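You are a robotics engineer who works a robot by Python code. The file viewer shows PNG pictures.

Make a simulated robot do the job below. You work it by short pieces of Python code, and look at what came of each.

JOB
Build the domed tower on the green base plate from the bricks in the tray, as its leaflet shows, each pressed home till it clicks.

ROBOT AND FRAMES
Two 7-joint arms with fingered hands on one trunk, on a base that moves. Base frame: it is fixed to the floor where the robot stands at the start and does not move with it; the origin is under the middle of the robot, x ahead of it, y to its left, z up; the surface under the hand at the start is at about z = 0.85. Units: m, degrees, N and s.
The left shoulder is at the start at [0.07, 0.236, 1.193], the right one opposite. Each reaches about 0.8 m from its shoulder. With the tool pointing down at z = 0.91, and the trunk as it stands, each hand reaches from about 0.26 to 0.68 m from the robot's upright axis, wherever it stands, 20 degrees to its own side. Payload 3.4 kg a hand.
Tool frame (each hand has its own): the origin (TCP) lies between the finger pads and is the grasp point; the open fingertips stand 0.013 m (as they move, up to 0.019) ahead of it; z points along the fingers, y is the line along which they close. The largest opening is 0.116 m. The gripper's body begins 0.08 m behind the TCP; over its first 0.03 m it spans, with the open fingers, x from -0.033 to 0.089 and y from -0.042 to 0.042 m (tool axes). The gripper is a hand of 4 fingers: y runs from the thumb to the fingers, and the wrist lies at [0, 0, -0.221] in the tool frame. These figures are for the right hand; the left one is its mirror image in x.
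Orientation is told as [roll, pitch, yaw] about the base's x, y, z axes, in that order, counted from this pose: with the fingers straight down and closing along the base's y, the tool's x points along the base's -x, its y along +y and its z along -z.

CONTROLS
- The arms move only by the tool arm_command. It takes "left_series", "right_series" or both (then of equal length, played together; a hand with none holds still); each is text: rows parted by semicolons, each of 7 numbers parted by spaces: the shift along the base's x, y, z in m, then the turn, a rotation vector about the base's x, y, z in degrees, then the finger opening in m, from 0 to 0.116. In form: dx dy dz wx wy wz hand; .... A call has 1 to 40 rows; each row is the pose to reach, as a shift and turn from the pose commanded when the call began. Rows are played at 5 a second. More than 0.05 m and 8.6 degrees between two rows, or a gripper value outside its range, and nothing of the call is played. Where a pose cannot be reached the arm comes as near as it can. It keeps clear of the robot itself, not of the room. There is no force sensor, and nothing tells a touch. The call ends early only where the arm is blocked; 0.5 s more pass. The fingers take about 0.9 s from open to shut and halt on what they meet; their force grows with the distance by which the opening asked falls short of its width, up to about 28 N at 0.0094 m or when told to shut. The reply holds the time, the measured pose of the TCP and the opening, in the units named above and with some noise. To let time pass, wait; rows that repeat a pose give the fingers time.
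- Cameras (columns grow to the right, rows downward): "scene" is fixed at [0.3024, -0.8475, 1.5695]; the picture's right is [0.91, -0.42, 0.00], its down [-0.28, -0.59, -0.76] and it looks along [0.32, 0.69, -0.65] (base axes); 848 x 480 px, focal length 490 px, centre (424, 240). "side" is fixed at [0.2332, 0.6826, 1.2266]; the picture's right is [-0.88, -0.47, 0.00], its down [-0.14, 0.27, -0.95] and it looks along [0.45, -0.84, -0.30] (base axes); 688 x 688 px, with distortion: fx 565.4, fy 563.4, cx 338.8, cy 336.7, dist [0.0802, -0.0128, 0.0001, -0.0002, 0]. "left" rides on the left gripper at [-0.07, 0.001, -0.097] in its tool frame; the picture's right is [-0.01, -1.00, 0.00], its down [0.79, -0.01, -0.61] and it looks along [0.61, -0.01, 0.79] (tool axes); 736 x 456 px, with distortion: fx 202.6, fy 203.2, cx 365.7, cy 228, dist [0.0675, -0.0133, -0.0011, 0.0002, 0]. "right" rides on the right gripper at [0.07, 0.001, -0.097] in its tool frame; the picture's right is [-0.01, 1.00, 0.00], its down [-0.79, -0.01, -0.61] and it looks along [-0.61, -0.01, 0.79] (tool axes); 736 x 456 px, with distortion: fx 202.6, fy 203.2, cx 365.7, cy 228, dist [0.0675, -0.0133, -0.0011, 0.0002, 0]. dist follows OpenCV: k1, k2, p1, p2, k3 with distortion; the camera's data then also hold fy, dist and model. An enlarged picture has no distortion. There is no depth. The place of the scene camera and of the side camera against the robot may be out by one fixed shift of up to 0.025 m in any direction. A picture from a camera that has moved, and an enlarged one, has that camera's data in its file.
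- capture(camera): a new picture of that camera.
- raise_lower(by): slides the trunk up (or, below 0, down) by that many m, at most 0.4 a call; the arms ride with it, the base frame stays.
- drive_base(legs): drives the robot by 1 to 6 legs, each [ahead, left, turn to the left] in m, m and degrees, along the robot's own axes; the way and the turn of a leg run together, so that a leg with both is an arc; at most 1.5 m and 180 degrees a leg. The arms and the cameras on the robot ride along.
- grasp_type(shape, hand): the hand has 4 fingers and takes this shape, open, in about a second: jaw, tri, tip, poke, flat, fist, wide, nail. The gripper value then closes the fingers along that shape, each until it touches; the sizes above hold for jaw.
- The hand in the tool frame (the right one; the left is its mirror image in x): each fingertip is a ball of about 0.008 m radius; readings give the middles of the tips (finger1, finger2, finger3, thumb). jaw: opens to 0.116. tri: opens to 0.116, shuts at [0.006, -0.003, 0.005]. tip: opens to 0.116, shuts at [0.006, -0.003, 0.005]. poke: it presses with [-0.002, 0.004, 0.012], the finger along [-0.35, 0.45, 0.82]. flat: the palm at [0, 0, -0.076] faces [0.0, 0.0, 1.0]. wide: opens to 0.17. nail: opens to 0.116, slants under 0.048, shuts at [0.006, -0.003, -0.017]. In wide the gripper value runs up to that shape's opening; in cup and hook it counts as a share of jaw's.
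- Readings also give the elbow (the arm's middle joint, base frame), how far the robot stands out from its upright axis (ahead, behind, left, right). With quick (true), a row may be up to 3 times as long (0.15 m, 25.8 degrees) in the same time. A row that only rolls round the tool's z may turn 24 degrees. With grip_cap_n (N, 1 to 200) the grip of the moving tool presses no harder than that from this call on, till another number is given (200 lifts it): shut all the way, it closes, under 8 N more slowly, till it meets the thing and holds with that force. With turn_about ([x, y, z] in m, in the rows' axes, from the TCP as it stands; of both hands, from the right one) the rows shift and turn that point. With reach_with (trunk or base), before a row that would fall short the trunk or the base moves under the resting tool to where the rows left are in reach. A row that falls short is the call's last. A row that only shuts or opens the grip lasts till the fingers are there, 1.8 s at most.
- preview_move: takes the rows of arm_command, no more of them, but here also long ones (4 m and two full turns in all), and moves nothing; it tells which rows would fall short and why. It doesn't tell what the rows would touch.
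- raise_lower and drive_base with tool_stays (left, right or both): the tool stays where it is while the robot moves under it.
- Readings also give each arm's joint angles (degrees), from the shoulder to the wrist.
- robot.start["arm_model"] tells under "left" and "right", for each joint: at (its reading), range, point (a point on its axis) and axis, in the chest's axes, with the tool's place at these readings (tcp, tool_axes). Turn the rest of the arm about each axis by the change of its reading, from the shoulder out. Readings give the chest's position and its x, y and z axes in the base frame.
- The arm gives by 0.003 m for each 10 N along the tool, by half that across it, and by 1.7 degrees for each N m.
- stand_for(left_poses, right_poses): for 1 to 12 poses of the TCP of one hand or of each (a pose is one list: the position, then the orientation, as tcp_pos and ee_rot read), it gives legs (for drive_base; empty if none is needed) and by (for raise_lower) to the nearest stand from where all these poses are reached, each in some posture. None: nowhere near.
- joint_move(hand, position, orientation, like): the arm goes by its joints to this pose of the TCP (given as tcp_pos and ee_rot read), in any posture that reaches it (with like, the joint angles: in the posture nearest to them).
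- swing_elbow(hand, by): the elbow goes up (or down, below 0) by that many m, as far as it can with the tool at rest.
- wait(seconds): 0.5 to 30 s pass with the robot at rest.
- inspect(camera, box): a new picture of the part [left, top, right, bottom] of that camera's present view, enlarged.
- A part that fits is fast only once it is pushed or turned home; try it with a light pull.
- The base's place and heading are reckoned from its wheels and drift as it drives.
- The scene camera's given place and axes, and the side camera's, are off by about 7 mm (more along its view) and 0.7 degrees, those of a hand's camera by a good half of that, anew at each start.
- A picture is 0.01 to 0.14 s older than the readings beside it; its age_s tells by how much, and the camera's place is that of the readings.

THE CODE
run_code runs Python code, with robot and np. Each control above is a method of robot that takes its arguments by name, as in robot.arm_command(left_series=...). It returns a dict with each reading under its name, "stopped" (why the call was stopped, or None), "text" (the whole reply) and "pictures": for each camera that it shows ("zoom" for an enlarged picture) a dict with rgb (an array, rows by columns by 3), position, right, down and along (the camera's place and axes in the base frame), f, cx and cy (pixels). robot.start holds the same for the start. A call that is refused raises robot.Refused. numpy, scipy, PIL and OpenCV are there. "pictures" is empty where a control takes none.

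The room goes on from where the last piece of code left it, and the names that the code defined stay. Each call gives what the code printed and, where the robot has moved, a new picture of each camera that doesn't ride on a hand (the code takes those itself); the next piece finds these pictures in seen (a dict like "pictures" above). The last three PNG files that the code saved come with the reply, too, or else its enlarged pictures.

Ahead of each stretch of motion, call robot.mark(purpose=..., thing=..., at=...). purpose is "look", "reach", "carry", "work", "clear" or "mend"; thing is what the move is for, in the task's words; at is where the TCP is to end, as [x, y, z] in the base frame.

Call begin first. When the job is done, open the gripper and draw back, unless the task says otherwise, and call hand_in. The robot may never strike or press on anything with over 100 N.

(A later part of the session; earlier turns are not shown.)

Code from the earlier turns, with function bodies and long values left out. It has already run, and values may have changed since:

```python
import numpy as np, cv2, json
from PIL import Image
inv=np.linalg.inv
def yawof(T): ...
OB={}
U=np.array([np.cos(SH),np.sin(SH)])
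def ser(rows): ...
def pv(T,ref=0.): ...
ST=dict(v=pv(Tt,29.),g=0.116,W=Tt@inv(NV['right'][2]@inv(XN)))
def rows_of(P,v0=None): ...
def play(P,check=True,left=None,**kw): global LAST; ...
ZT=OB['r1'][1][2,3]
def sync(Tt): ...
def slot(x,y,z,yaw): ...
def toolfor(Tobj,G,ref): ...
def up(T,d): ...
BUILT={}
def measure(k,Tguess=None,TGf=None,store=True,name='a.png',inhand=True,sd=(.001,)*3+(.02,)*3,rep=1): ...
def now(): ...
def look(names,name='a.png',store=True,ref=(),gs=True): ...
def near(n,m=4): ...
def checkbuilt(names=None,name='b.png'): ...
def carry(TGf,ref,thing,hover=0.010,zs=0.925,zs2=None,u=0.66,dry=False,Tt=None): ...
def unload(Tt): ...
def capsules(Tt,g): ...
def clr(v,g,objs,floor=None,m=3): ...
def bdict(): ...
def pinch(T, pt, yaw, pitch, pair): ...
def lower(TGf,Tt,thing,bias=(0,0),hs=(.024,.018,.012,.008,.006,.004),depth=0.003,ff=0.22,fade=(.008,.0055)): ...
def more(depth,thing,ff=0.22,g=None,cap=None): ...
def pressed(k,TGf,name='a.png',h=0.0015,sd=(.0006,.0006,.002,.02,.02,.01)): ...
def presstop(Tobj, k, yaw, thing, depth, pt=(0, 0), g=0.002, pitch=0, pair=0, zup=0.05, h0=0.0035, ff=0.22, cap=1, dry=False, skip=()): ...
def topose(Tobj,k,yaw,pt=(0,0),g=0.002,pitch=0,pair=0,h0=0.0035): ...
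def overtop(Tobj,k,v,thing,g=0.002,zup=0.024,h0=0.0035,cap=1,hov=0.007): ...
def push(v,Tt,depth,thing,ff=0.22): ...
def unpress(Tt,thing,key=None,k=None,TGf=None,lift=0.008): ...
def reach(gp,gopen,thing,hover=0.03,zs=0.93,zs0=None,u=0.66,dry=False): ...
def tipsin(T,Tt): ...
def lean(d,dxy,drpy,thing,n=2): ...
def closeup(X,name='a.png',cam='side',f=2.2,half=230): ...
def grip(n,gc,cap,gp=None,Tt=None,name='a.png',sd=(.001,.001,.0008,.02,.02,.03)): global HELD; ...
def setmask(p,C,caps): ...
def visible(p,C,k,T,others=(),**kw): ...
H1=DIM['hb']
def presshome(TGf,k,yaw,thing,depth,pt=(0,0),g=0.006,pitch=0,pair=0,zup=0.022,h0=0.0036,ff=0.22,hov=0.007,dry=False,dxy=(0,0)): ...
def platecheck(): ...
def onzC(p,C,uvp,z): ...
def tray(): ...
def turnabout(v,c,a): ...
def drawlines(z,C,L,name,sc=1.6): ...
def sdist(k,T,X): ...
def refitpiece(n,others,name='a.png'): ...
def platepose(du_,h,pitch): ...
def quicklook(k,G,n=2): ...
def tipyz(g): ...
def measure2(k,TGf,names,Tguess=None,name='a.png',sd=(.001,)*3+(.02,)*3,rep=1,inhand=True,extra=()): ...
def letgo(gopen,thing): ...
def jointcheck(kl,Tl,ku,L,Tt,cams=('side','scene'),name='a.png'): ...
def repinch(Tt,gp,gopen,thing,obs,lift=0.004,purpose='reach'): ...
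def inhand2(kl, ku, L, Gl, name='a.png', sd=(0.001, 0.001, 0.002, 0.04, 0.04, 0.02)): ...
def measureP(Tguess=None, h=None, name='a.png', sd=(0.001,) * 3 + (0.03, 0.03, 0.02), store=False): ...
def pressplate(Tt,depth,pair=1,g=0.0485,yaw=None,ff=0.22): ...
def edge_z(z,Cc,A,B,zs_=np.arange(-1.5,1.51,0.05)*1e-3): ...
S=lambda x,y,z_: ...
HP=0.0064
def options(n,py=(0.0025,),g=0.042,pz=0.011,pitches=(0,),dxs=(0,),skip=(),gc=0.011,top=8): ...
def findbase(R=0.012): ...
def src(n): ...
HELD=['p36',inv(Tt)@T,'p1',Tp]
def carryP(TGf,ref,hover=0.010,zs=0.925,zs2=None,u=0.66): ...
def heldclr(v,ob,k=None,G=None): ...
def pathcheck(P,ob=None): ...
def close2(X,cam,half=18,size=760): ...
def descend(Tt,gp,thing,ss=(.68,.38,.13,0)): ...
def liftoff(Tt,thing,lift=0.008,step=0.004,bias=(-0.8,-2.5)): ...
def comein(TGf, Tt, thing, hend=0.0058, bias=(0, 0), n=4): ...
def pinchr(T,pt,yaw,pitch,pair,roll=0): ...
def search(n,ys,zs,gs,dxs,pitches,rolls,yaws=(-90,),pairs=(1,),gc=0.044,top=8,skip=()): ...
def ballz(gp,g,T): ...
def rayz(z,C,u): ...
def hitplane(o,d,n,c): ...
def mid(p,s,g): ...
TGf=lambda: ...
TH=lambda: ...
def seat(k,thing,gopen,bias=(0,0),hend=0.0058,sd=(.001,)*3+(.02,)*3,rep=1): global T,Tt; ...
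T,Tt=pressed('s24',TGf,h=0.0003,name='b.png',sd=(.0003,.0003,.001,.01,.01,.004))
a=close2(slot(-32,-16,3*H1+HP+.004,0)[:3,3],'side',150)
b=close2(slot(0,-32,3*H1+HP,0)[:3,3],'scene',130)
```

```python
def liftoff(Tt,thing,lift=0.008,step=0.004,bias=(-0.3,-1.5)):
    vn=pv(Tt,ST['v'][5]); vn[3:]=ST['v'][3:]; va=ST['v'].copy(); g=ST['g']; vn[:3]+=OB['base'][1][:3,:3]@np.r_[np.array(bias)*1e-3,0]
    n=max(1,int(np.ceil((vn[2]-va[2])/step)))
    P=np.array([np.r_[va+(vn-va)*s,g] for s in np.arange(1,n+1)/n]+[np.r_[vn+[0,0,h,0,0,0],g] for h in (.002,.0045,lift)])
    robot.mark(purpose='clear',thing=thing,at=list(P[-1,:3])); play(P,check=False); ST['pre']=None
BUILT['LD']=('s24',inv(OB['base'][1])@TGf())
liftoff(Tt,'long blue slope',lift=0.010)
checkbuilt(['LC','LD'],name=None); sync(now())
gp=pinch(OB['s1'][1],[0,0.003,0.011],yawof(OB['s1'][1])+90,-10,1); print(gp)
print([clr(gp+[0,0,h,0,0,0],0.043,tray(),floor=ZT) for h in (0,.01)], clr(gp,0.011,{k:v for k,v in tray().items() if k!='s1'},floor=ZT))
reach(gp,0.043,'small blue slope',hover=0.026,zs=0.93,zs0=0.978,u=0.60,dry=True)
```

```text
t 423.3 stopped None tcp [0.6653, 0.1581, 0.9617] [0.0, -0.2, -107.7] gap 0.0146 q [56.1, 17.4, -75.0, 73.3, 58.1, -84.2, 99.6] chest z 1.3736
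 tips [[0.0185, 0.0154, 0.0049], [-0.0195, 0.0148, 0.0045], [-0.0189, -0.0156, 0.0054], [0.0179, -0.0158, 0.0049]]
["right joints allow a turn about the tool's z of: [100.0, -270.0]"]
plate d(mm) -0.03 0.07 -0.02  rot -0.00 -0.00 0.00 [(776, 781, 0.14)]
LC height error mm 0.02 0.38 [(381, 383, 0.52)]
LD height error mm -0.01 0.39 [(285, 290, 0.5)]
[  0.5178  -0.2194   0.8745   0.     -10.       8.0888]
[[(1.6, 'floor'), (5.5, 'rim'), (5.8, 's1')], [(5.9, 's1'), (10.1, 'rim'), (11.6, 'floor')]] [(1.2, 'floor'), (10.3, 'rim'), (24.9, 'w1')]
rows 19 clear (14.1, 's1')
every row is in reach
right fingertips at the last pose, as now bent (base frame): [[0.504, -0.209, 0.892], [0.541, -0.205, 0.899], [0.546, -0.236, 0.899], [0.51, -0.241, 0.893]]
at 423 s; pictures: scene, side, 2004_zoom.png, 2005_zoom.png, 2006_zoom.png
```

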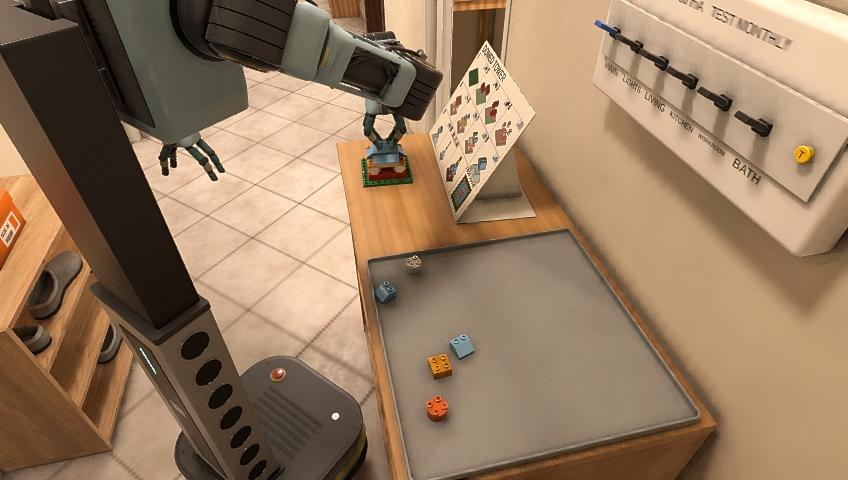

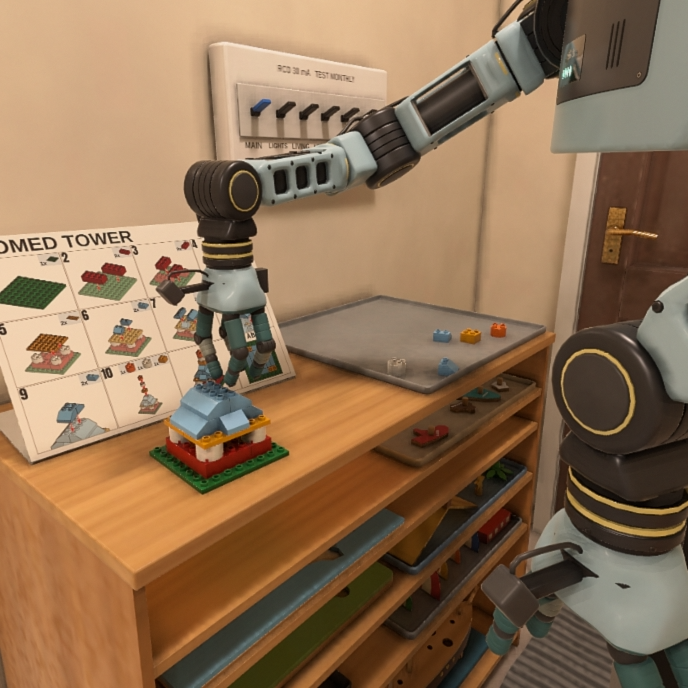

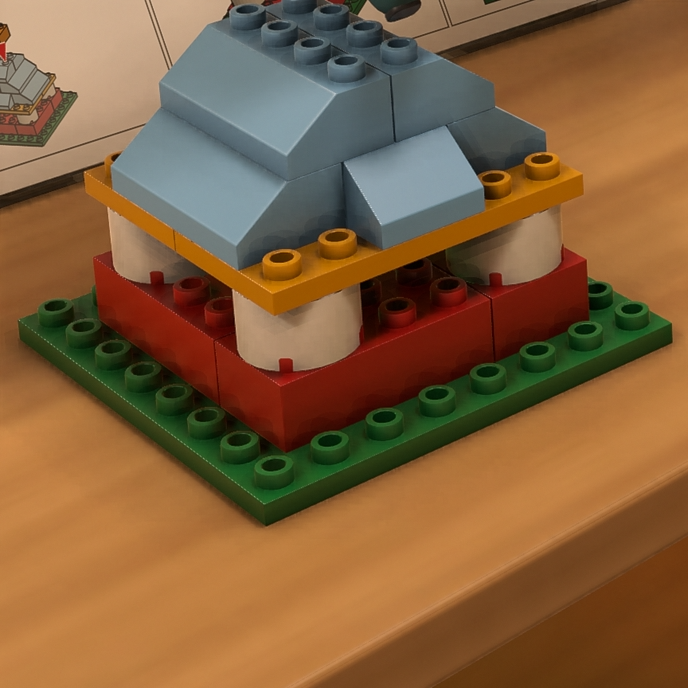

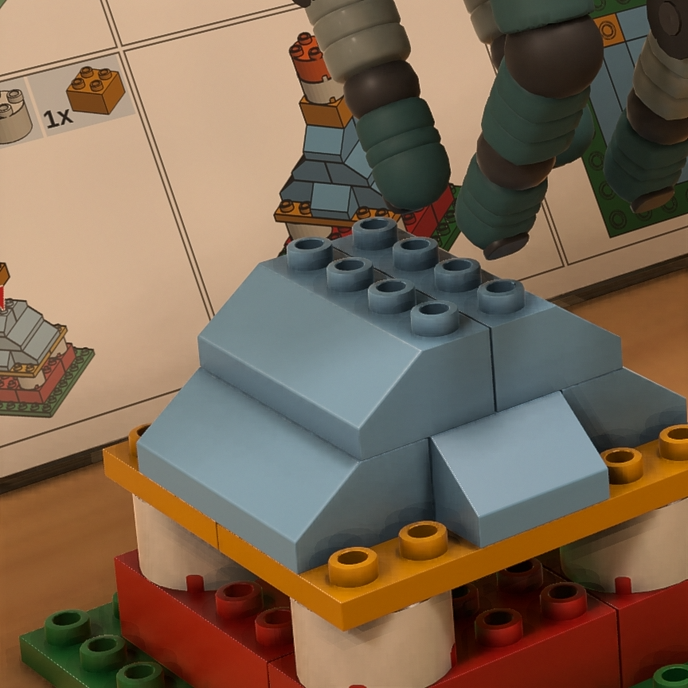

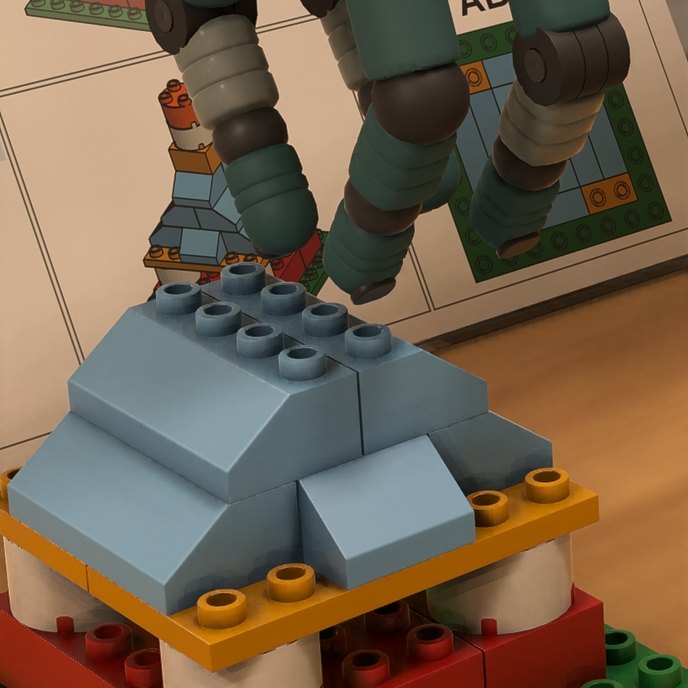

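```python
gp=pinch(OB['s1'][1],[0,0.0035,0.0116],yawof(OB['s1'][1])+90,-10,1)
reach(gp,0.043,'small blue slope',hover=0.026,zs=0.93,zs0=0.978,u=0.60)
Z,C,Cn,Tt=look(['s1','w1']); tipsin(OB['s1'][1],Tt)
```

```text
rows 19 clear (14.4, 's1')
t 427.9 stopped None tcp [0.5237, -0.2221, 0.9007] [-0.1, -9.3, 8.2] gap 0.0419 q [33.0, 89.3, -104.0, 133.9, 13.6, -48.8, 10.8] chest z 1.3741
 tips [[0.0183, 0.0286, 0.0053], [-0.0189, 0.0285, 0.0056], [-0.0198, -0.0302, 0.0048], [0.0175, -0.0292, 0.0055]]
["right joints allow a turn about the tool's z of: [160.0, -180.0]"]
cam vs guess [-0.55  0.27 -0.99 -0.06 -0.02  0.13] 0.368 {'n': 258, 'med': 0.4, 'sd': array([0.33, 0.25, 0.15, 0.09, 0.12, 0.11])}
tool-cmd [ 0.82 -2.73  0.39  0.    0.6   0.18]
tips in piece [[-25.7, 4.5, 37.8], [-25.7, 41.3, 43.6], [32.9, 42.2, 44.5], [32.1, 5.5, 37.7]]
at 428 s; pictures: scene, side, a.png
```

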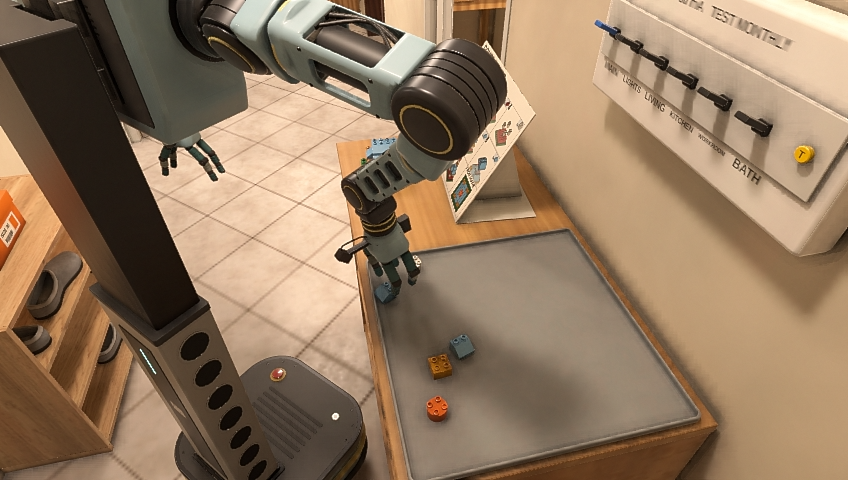

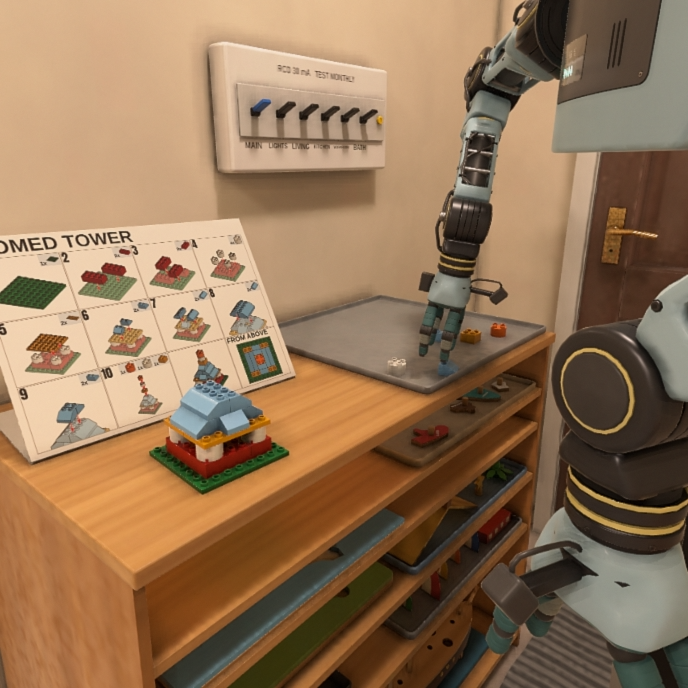

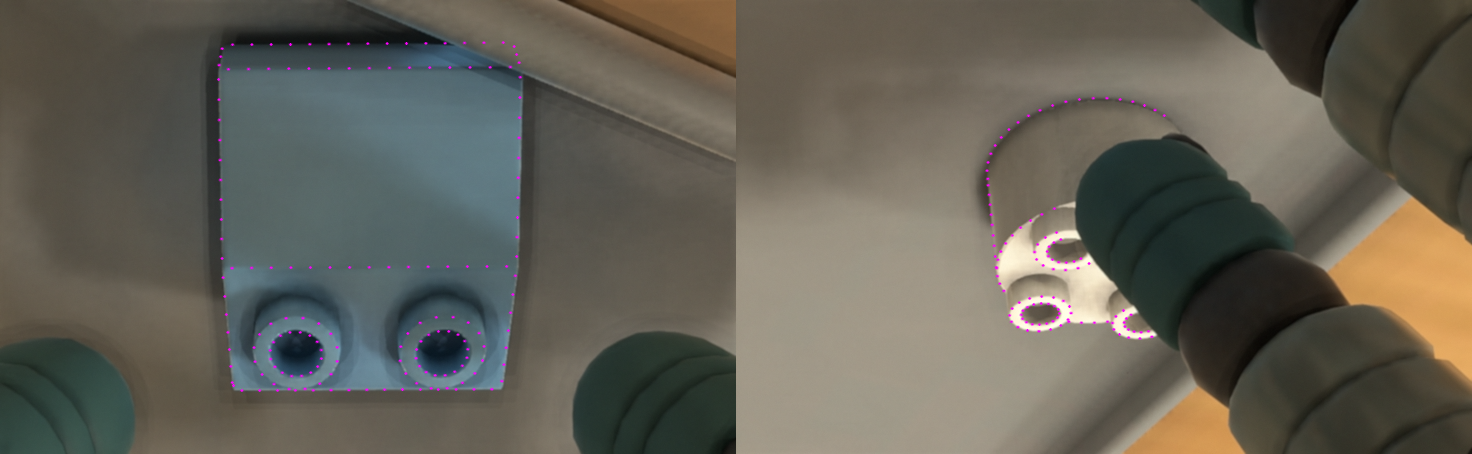

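```python
descend(Tt,gp,'small blue slope')
Z,C,Cn,Tt=look(['s1','w1'],name=None,store=False); tipsin(OB['s1'][1],Tt)
T,Tt=grip('s1',0.020,4,gp,Tt)
TGf=lambda:slot(-16,0,4*H1+HP,-90)
vs=toolfor(up(TGf(),0.0036),HELD[1],-17); print(vs,[clr(vs,gg,bdict(),m=2) for gg in (0.008,0.028,0.042)])
P=carryP(TGf,-17,hover=0.012,zs=0.925,zs2=0.99,u=0.59); pathcheck(P)
print(robot.preview_move(right_series=ser(rows_of(P)))['text'])
```

```text
t 429.2 stopped None tcp [0.5246, -0.2202, 0.8748] [-0.1, -10.1, 8.2] gap 0.0419 q [31.3, 83.8, -104.6, 128.4, 9.9, -48.2, 14.8] chest z 1.3741
 tips [[0.0183, 0.0286, 0.0053], [-0.0189, 0.0285, 0.0056], [-0.0198, -0.0302, 0.0048], [0.0175, -0.0292, 0.0055]]
["right joints allow a turn about the tool's z of: [160.0, -190.0]"]
cam vs guess [-0.    1.09 -0.24  0.04 -0.04  0.01] 0.357 {'n': 314, 'med': 0.43, 'sd': array([0.21, 0.18, 0.19, 0.08, 0.1 , 0.09])}
tool-cmd [ 0.75  1.11 -0.68  0.03 -0.1   0.21]
tips in piece [[-29.5, 5.1, 10.5], [-29.6, 41.8, 16.8], [29.1, 42.7, 17.7], [28.3, 6.1, 10.4]]
t 431.1 stopped None tcp [0.5233, -0.2217, 0.8755] [0.0, -9.9, 7.7] gap 0.0236 q [31.1, 84.0, -104.6, 128.6, 9.8, -48.3, 15.3] chest z 1.3741
 tips [[0.019, 0.0228, 0.0044], [-0.0188, 0.0124, 0.003], [-0.0184, -0.0137, 0.0024], [0.0181, -0.0218, 0.0046]]
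["right joints allow a turn about the tool's z of: [160.0, -190.0]"]
moved d(mm) 0.36 -0.60 0.40  rot 0.48 -0.77 0.04 0.363 [(241, 264, 0.46)]
in hand [0.0238 0.0010 0.0155 | 170.88 -0.22 -90.28] tool-cmd [-0.32 -1.85  0.13 -0.06 -0.02 -0.26]
[[-21.8, 3.1, 11.6], [-11.2, 40.1, 19.0], [14.9, 39.5, 19.6], [22.8, 3.8, 11.7]]
[  0.6732   0.1877   0.9625  -0.1801  -9.1212 -17.4966] [[(1.7, 'LC'), (2.2, 'LD')], [(6.0, 'LC'), (7.5, 'LD')], [(11.0, 'LC'), (12.4, 'LD')]]
0 [  0.518  -0.219   0.887   0.    -10.      8.089   0.02 ] (2.9, 'rim') (15.5, 'rim')
1 [ 0.519 -0.219  0.912 -0.    -9.999  8.053  0.02 ] (26.0, 'rim') (32.9, 'rim')
2 [ 0.529 -0.195  0.934 -0.011 -9.947  6.533  0.02 ] (49.3, 'rim') (47.6, 'w1')
3 [ 0.546 -0.158  0.949 -0.028 -9.865  4.172  0.02 ] (55.8, 'w1') (58.7, 'w1')
4 [ 0.562 -0.122  0.963 -0.044 -9.784  1.805  0.02 ] (71.7, 'w1') (73.6, 'w1')
5 [ 0.578 -0.084  0.974 -0.061 -9.701 -0.609  0.02 ] (92.7, 'rim') (94.1, 'rim')
6 [ 0.593 -0.045  0.983 -0.079 -9.617 -3.068  0.02 ] (119.5, 'rim') (119.7, 'rim')
7 [ 0.608 -0.005  0.988 -0.096 -9.531 -5.558  0.02 ] (128.2, 'LA') (121.3, 'LD')
8 [ 0.622  0.035  0.99  -0.114 -9.445 -8.061  0.02 ] (93.4, 'LA') (92.8, 'LD')
9 [  0.636   0.076   0.99   -0.131  -9.359 -10.567   0.02 ] (60.6, 'LD') (60.3, 'LD')
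10 [  0.649   0.116   0.99   -0.149  -9.273 -13.073   0.02 ] (35.7, 'LD') (35.6, 'LD')
11 [  0.661   0.15    0.99   -0.164  -9.201 -15.161   0.02 ] (26.8, 'LD') (28.6, 'LD')
12 [  0.669   0.175   0.99   -0.175  -9.148 -16.727   0.02 ] (19.9, 'LC') (21.9, 'LC')
13 [  0.673   0.187   0.98   -0.18   -9.122 -17.474   0.02 ] (10.6, 'LC') (14.2, 'LC')
14 [  0.673   0.188   0.971  -0.18   -9.121 -17.497   0.02 ] (7.7, 'LC') (11.7, 'LC')
every row is in reach
right fingertips at the last pose, as now bent (base frame): [[0.668, 0.212, 0.963], [0.701, 0.192, 0.971], [0.693, 0.168, 0.971], [0.655, 0.17, 0.963]]
at 431 s; pictures: scene, side, a.png
```

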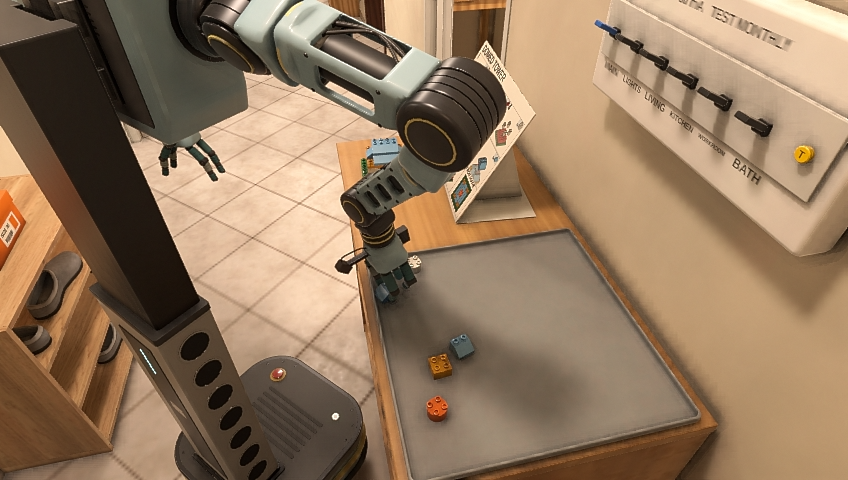

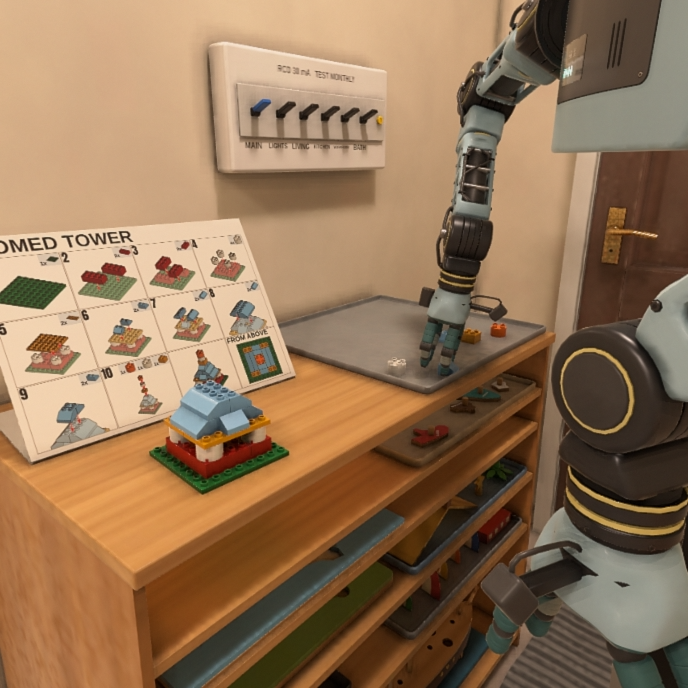

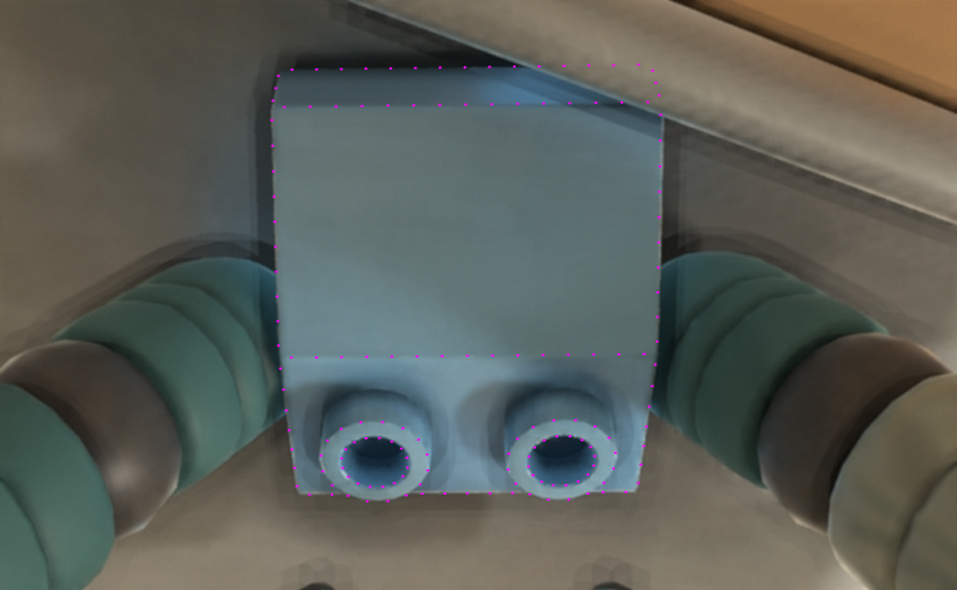

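```python
P[0,:2]+=U*0.002; P[1,:2]+=U*0.003
robot.mark(purpose='carry',thing='small blue slope',at=list(P[-1,:3])); play(P)
platecheck()
T,Tt=measure('s22',TGf=TGf)
```

```text
t 435.2 stopped None tcp [0.6792, 0.1852, 0.9705] [-0.3, -9.3, -17.6] gap 0.0227 q [61.7, 10.1, -82.2, 66.9, 54.3, -83.9, 14.5] chest z 1.3749
 tips [[0.019, 0.0228, 0.0044], [-0.0188, 0.0124, 0.003], [-0.0184, -0.0137, 0.0024], [0.0173, -0.0218, 0.0051]]
["right joints allow a turn about the tool's z of: [180.0, -190.0]"]
plate d(mm) -0.04 0.03 0.01  rot 0.00 0.00 -0.00 [(775, 781, 0.15)]
plate d(mm) 0.00 -0.01 0.00  rot 0.00 0.00 -0.01 [(498, 501, 0.15)]
cam vs guess [-0.8   1.1  -0.73  0.06  0.01  0.08] 0.421 {'n': 1494, 'med': 0.47, 'sd': array([0.1 , 0.06, 0.08, 0.03, 0.04, 0.03])}
OFFSET  : d(mm) -0.38 -0.61 11.00  rot -0.90 1.56 -0.75 0.407 [(235, 263, 0.78), (243, 255, 0.25)]
tool-cmd [-0.64 -0.48 -0.72 -0.11 -0.1  -0.05]
in hand [0.0238 0.0011 0.0157 | 169.22 0.68 -89.74]
at 435 s; pictures: scene, side, a.png
```

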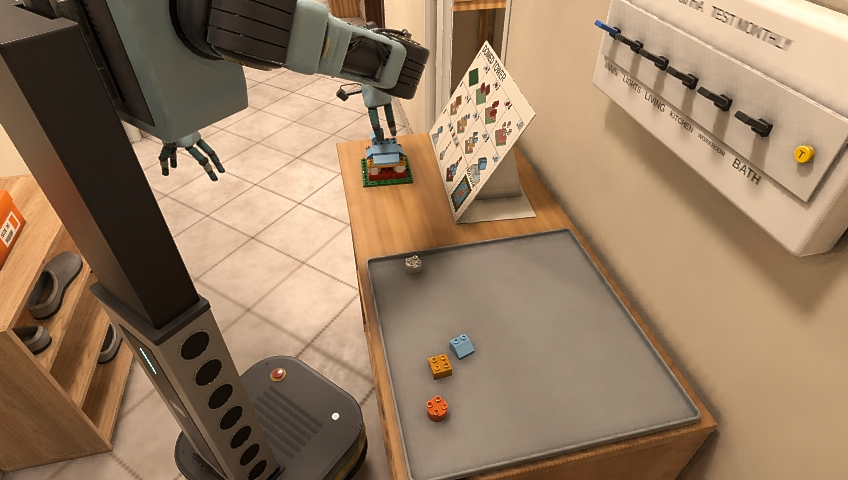

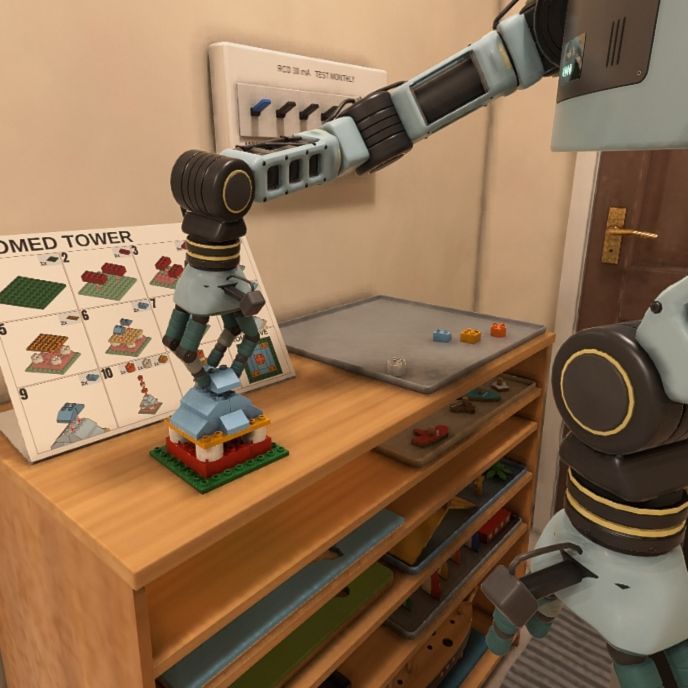

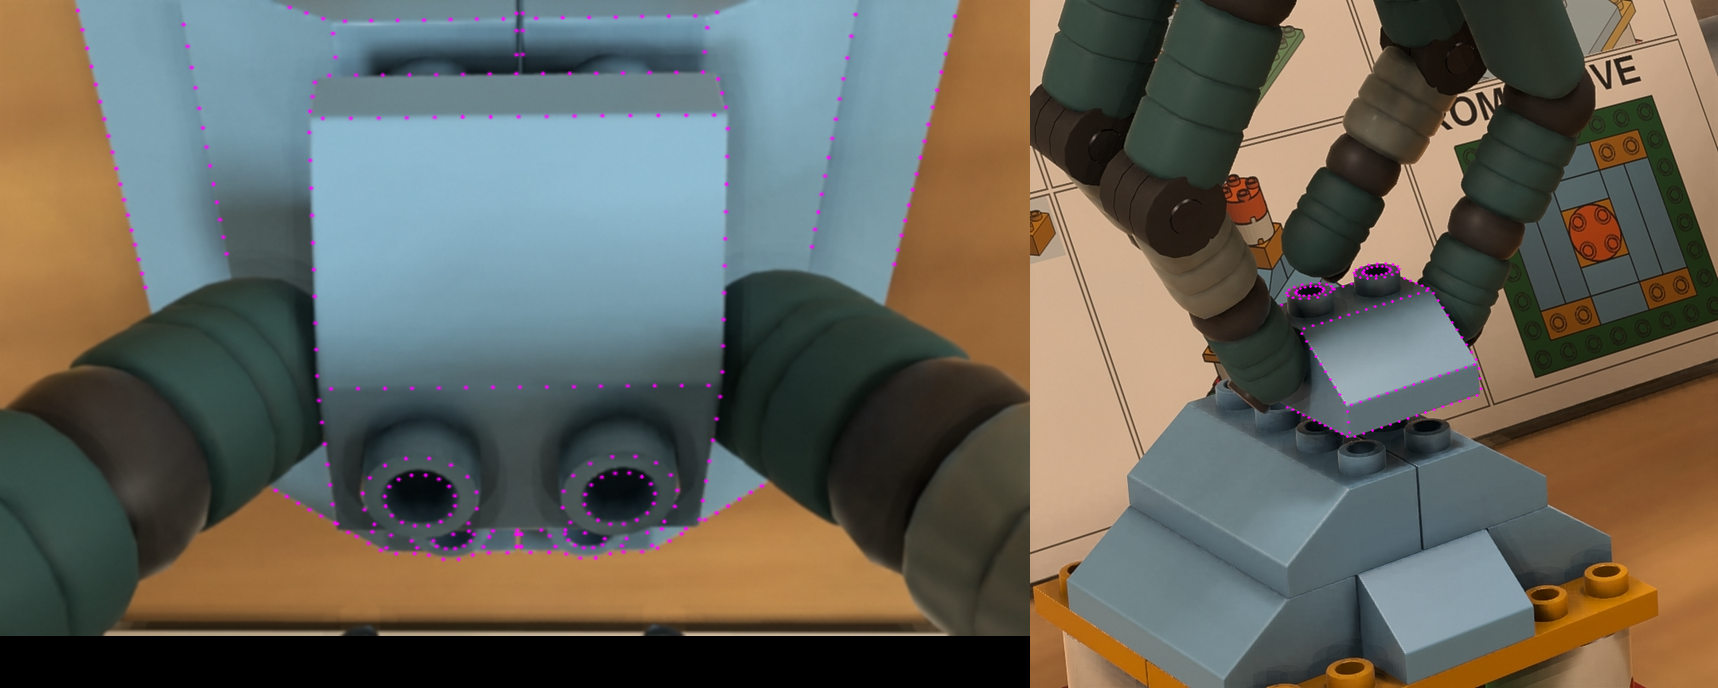

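```python
seat('s22','small blue slope',0.042)
```

```text
t 436.6 stopped None tcp [0.6775, 0.1864, 0.9661] [0.4, -11.1, -17.1] gap 0.0227 q [61.4, 10.0, -83.2, 67.4, 52.4, -83.0, 15.5] chest z 1.3749
 tips [[0.019, 0.0228, 0.0044], [-0.0188, 0.0124, 0.003], [-0.0184, -0.0137, 0.0024], [0.0173, -0.0218, 0.0051]]
["right joints allow a turn about the tool's z of: [180.0, -190.0]"]
plate d(mm) 0.00 -0.02 0.00  rot 0.00 0.00 -0.01 [(496, 501, 0.16)]
cam vs guess [ 1.44 -0.34  0.99  0.06  0.08  0.05] 0.404 {'n': 1540, 'med': 0.49, 'sd': array([0.1 , 0.06, 0.08, 0.03, 0.03, 0.03])}
OFFSET  : d(mm) 0.04 0.47 5.94  rot -0.08 -0.41 0.04 0.417 [(239, 263, 0.56), (246, 253, 0.28)]
tool-cmd [ 0.05  0.39  0.23 -0.16 -0.18 -0.19]
in hand [0.0238 0.0012 0.0157 | 169.45 0.55 -89.98]
t 437.6 stopped None tcp [0.6788, 0.1856, 0.9636] [0.9, -10.6, -17.4] gap 0.0227 q [61.0, 10.5, -83.0, 67.8, 52.3, -82.3, 15.4] chest z 1.3749
 tips [[0.019, 0.0228, 0.0044], [-0.0188, 0.0124, 0.003], [-0.0184, -0.0137, 0.0024], [0.0173, -0.0218, 0.0051]]
["right joints allow a turn about the tool's z of: [180.0, -190.0]"]
plate d(mm) -0.04 0.02 -0.01  rot -0.00 0.00 -0.01 [(775, 781, 0.14)]
plate d(mm) -0.02 0.00 0.00  rot 0.00 0.00 -0.01 [(497, 501, 0.15)]
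cam vs guess [ 0.49 -0.03  0.59  0.11  0.    0.07] 0.422 {'n': 1565, 'med': 0.48, 'sd': array([0.09, 0.06, 0.08, 0.03, 0.03, 0.02])}
OFFSET  : d(mm) 0.01 -0.02 3.67  rot 0.16 -0.11 0.01 0.427 [(241, 263, 0.46), (247, 253, 0.24)]
tool-cmd [-0.32 -0.03  0.53  0.39  0.02 -0.04]
in hand [0.0236 0.0010 0.0156 | 169.59 0.78 -89.99]
t 438.9 stopped None tcp [0.679, 0.1855, 0.9632] [0.9, -10.6, -17.4] gap 0.0426 q [60.9, 10.5, -83.1, 67.8, 52.3, -82.2, 15.4] chest z 1.3749
 tips [[0.0192, 0.0299, 0.0049], [-0.0189, 0.0282, 0.0039], [-0.0178, -0.0279, 0.004], [0.0182, -0.029, 0.0038]]
["right joints allow a turn about the tool's z of: [180.0, -190.0]"]
plate d(mm) 0.02 -0.01 -0.02  rot -0.00 -0.00 -0.00 [(777, 781, 0.15)]
plate d(mm) -0.03 0.01 0.00  rot 0.00 0.00 -0.01 [(496, 501, 0.14)]
cam vs guess [ 0.44 -0.04  0.86  0.13  0.03  0.07] 0.423 {'n': 1601, 'med': 0.49, 'sd': array([0.09, 0.06, 0.07, 0.03, 0.03, 0.02])}
OFFSET  : d(mm) 0.03 -0.02 3.50  rot 0.58 0.69 -0.00 0.4 [(237, 262, 0.63), (266, 277, 0.29)]
tool-cmd [ 0.04 -0.22 -0.06  0.4   0.03 -0.04]
tips in piece [[-28.8, 2.6, 11.1], [-27.1, 39.7, 19.5], [29.0, 38.8, 18.9], [30.1, 3.5, 12.0]]
at 439 s; pictures: scene, side, b.png, a.png
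```

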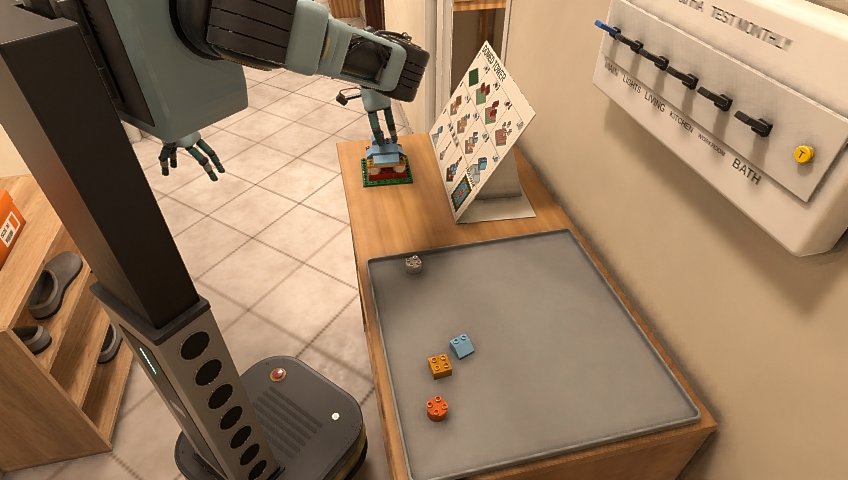

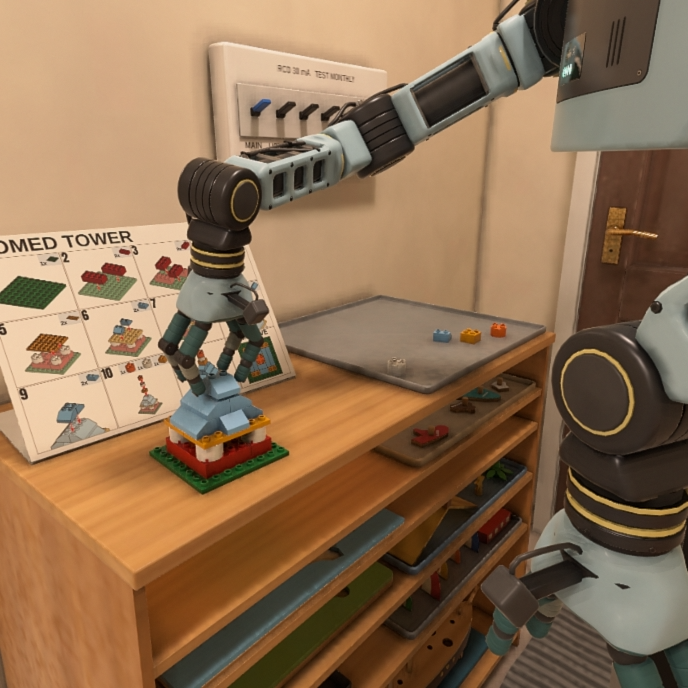

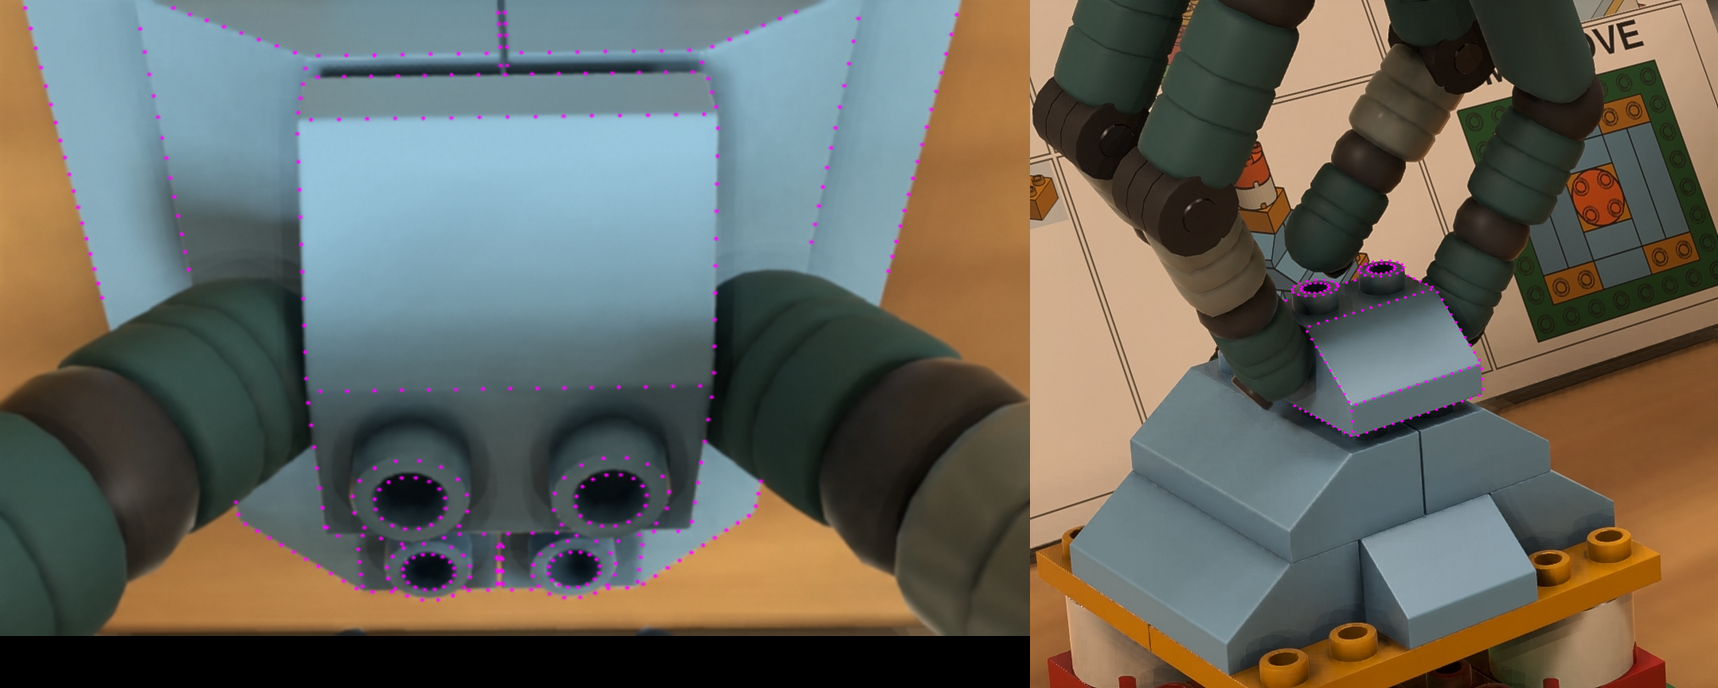

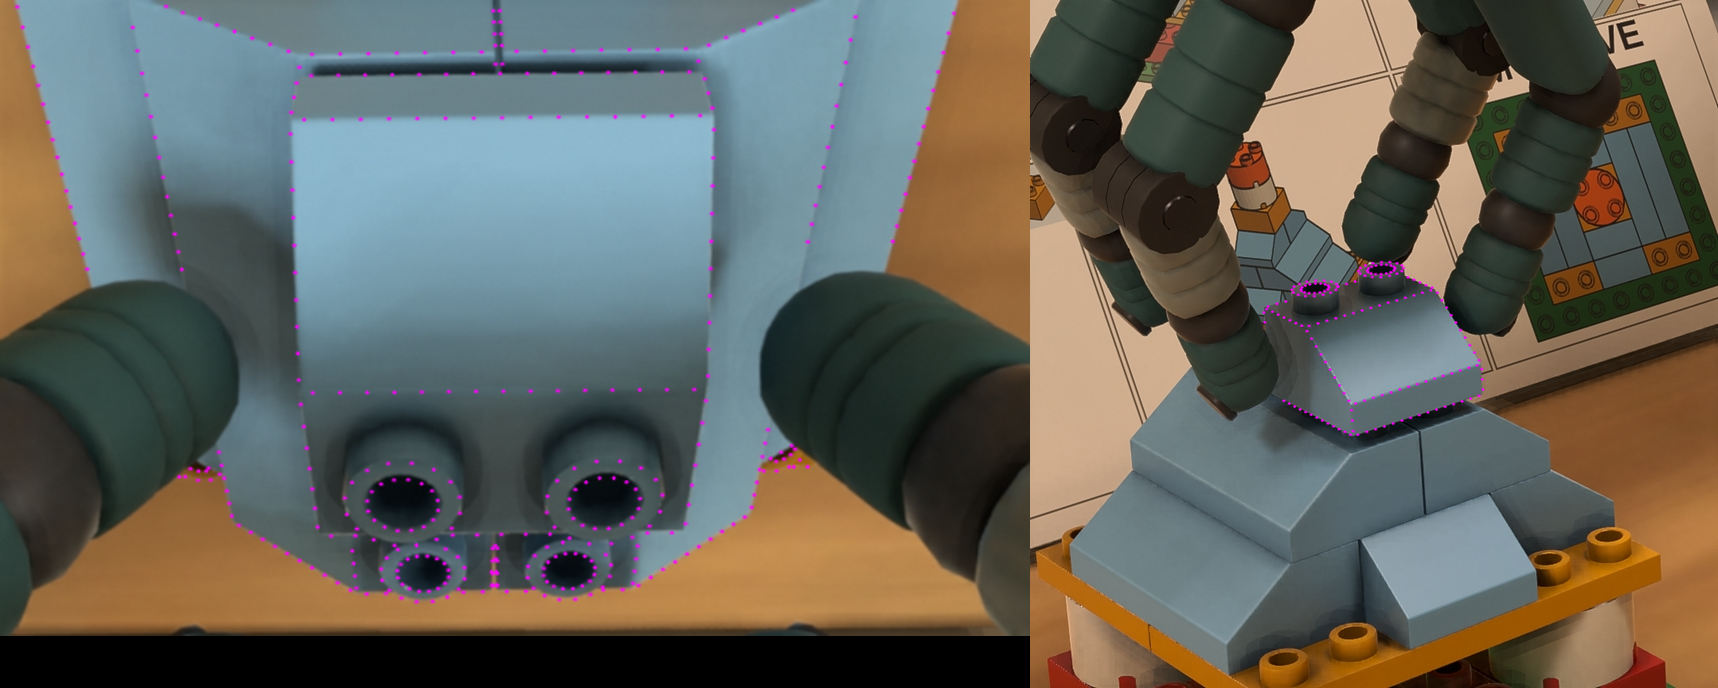

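```python
presshome(TGf,'s22',yawof(TGf())+90,'small blue slope',0.021,pt=(0,0.0055),g=0.003,pitch=-2,pair=1,zup=0.025,h0=0.0034,dxy=(-1.5,-0.5),cap=10)
platecheck()
T,Tt=pressed('s22',TGf,h=0.0003,name='b.png',sd=(.0003,.0003,.001,.01,.01,.004))
a=close2(slot(-32,8,4*H1+HP+.004,0)[:3,3],'side',150); b=close2(slot(-16,-16,4*H1+HP,0)[:3,3],'scene',110)
Image.fromarray(np.concatenate([a,b],1)).save('a.png')
```

```text
way (6.9, 'it') others when home [(17.1, 'LC'), (17.1, 'LD')]
t 442.0 stopped None tcp [0.6825, 0.1873, 0.9755] [-0.1, -1.1, -17.1] gap 0.0128 q [62.2, 9.7, -78.7, 60.1, 62.1, -81.9, 5.7] chest z 1.3741
 tips [[0.0184, 0.0119, 0.0036], [-0.0194, 0.0043, 0.0011], [-0.0192, -0.0076, 0.0004], [0.0179, -0.0116, 0.0025]]
["right joints allow a turn about the tool's z of: [190.0, -180.0]"]
plate d(mm) -0.57 1.67 -0.00  rot -0.00 -0.00 -0.08 [(773, 781, 0.13)]
plate d(mm) -0.02 -0.00 0.00  rot 0.00 0.00 -0.00 [(498, 501, 0.14)]
cam vs guess [-0.24 -0.17 -1.2   0.02  0.1  -0.01] 0.426 {'n': 1692, 'med': 0.43, 'sd': array([0.09, 0.07, 0.07, 0.03, 0.03, 0.02])}
OFFSET  : d(mm) -0.05 0.15 -0.04  rot 0.27 0.61 0.23 0.421 [(127, 128, 0.16), (177, 182, 0.26)]
tool-cmd [-3.09 -0.64 13.02 -0.04  0.72  0.25]
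in hand [0.0249 0.0010 0.0332 | 178.11 -0.31 -89.89]
[[-11.1, 5.5, 29.7], [-3.6, 43.2, 33.5], [8.3, 43.0, 34.3], [12.4, 6.0, 31.0]]
at 442 s; pictures: scene, side, b.png, a.png
```

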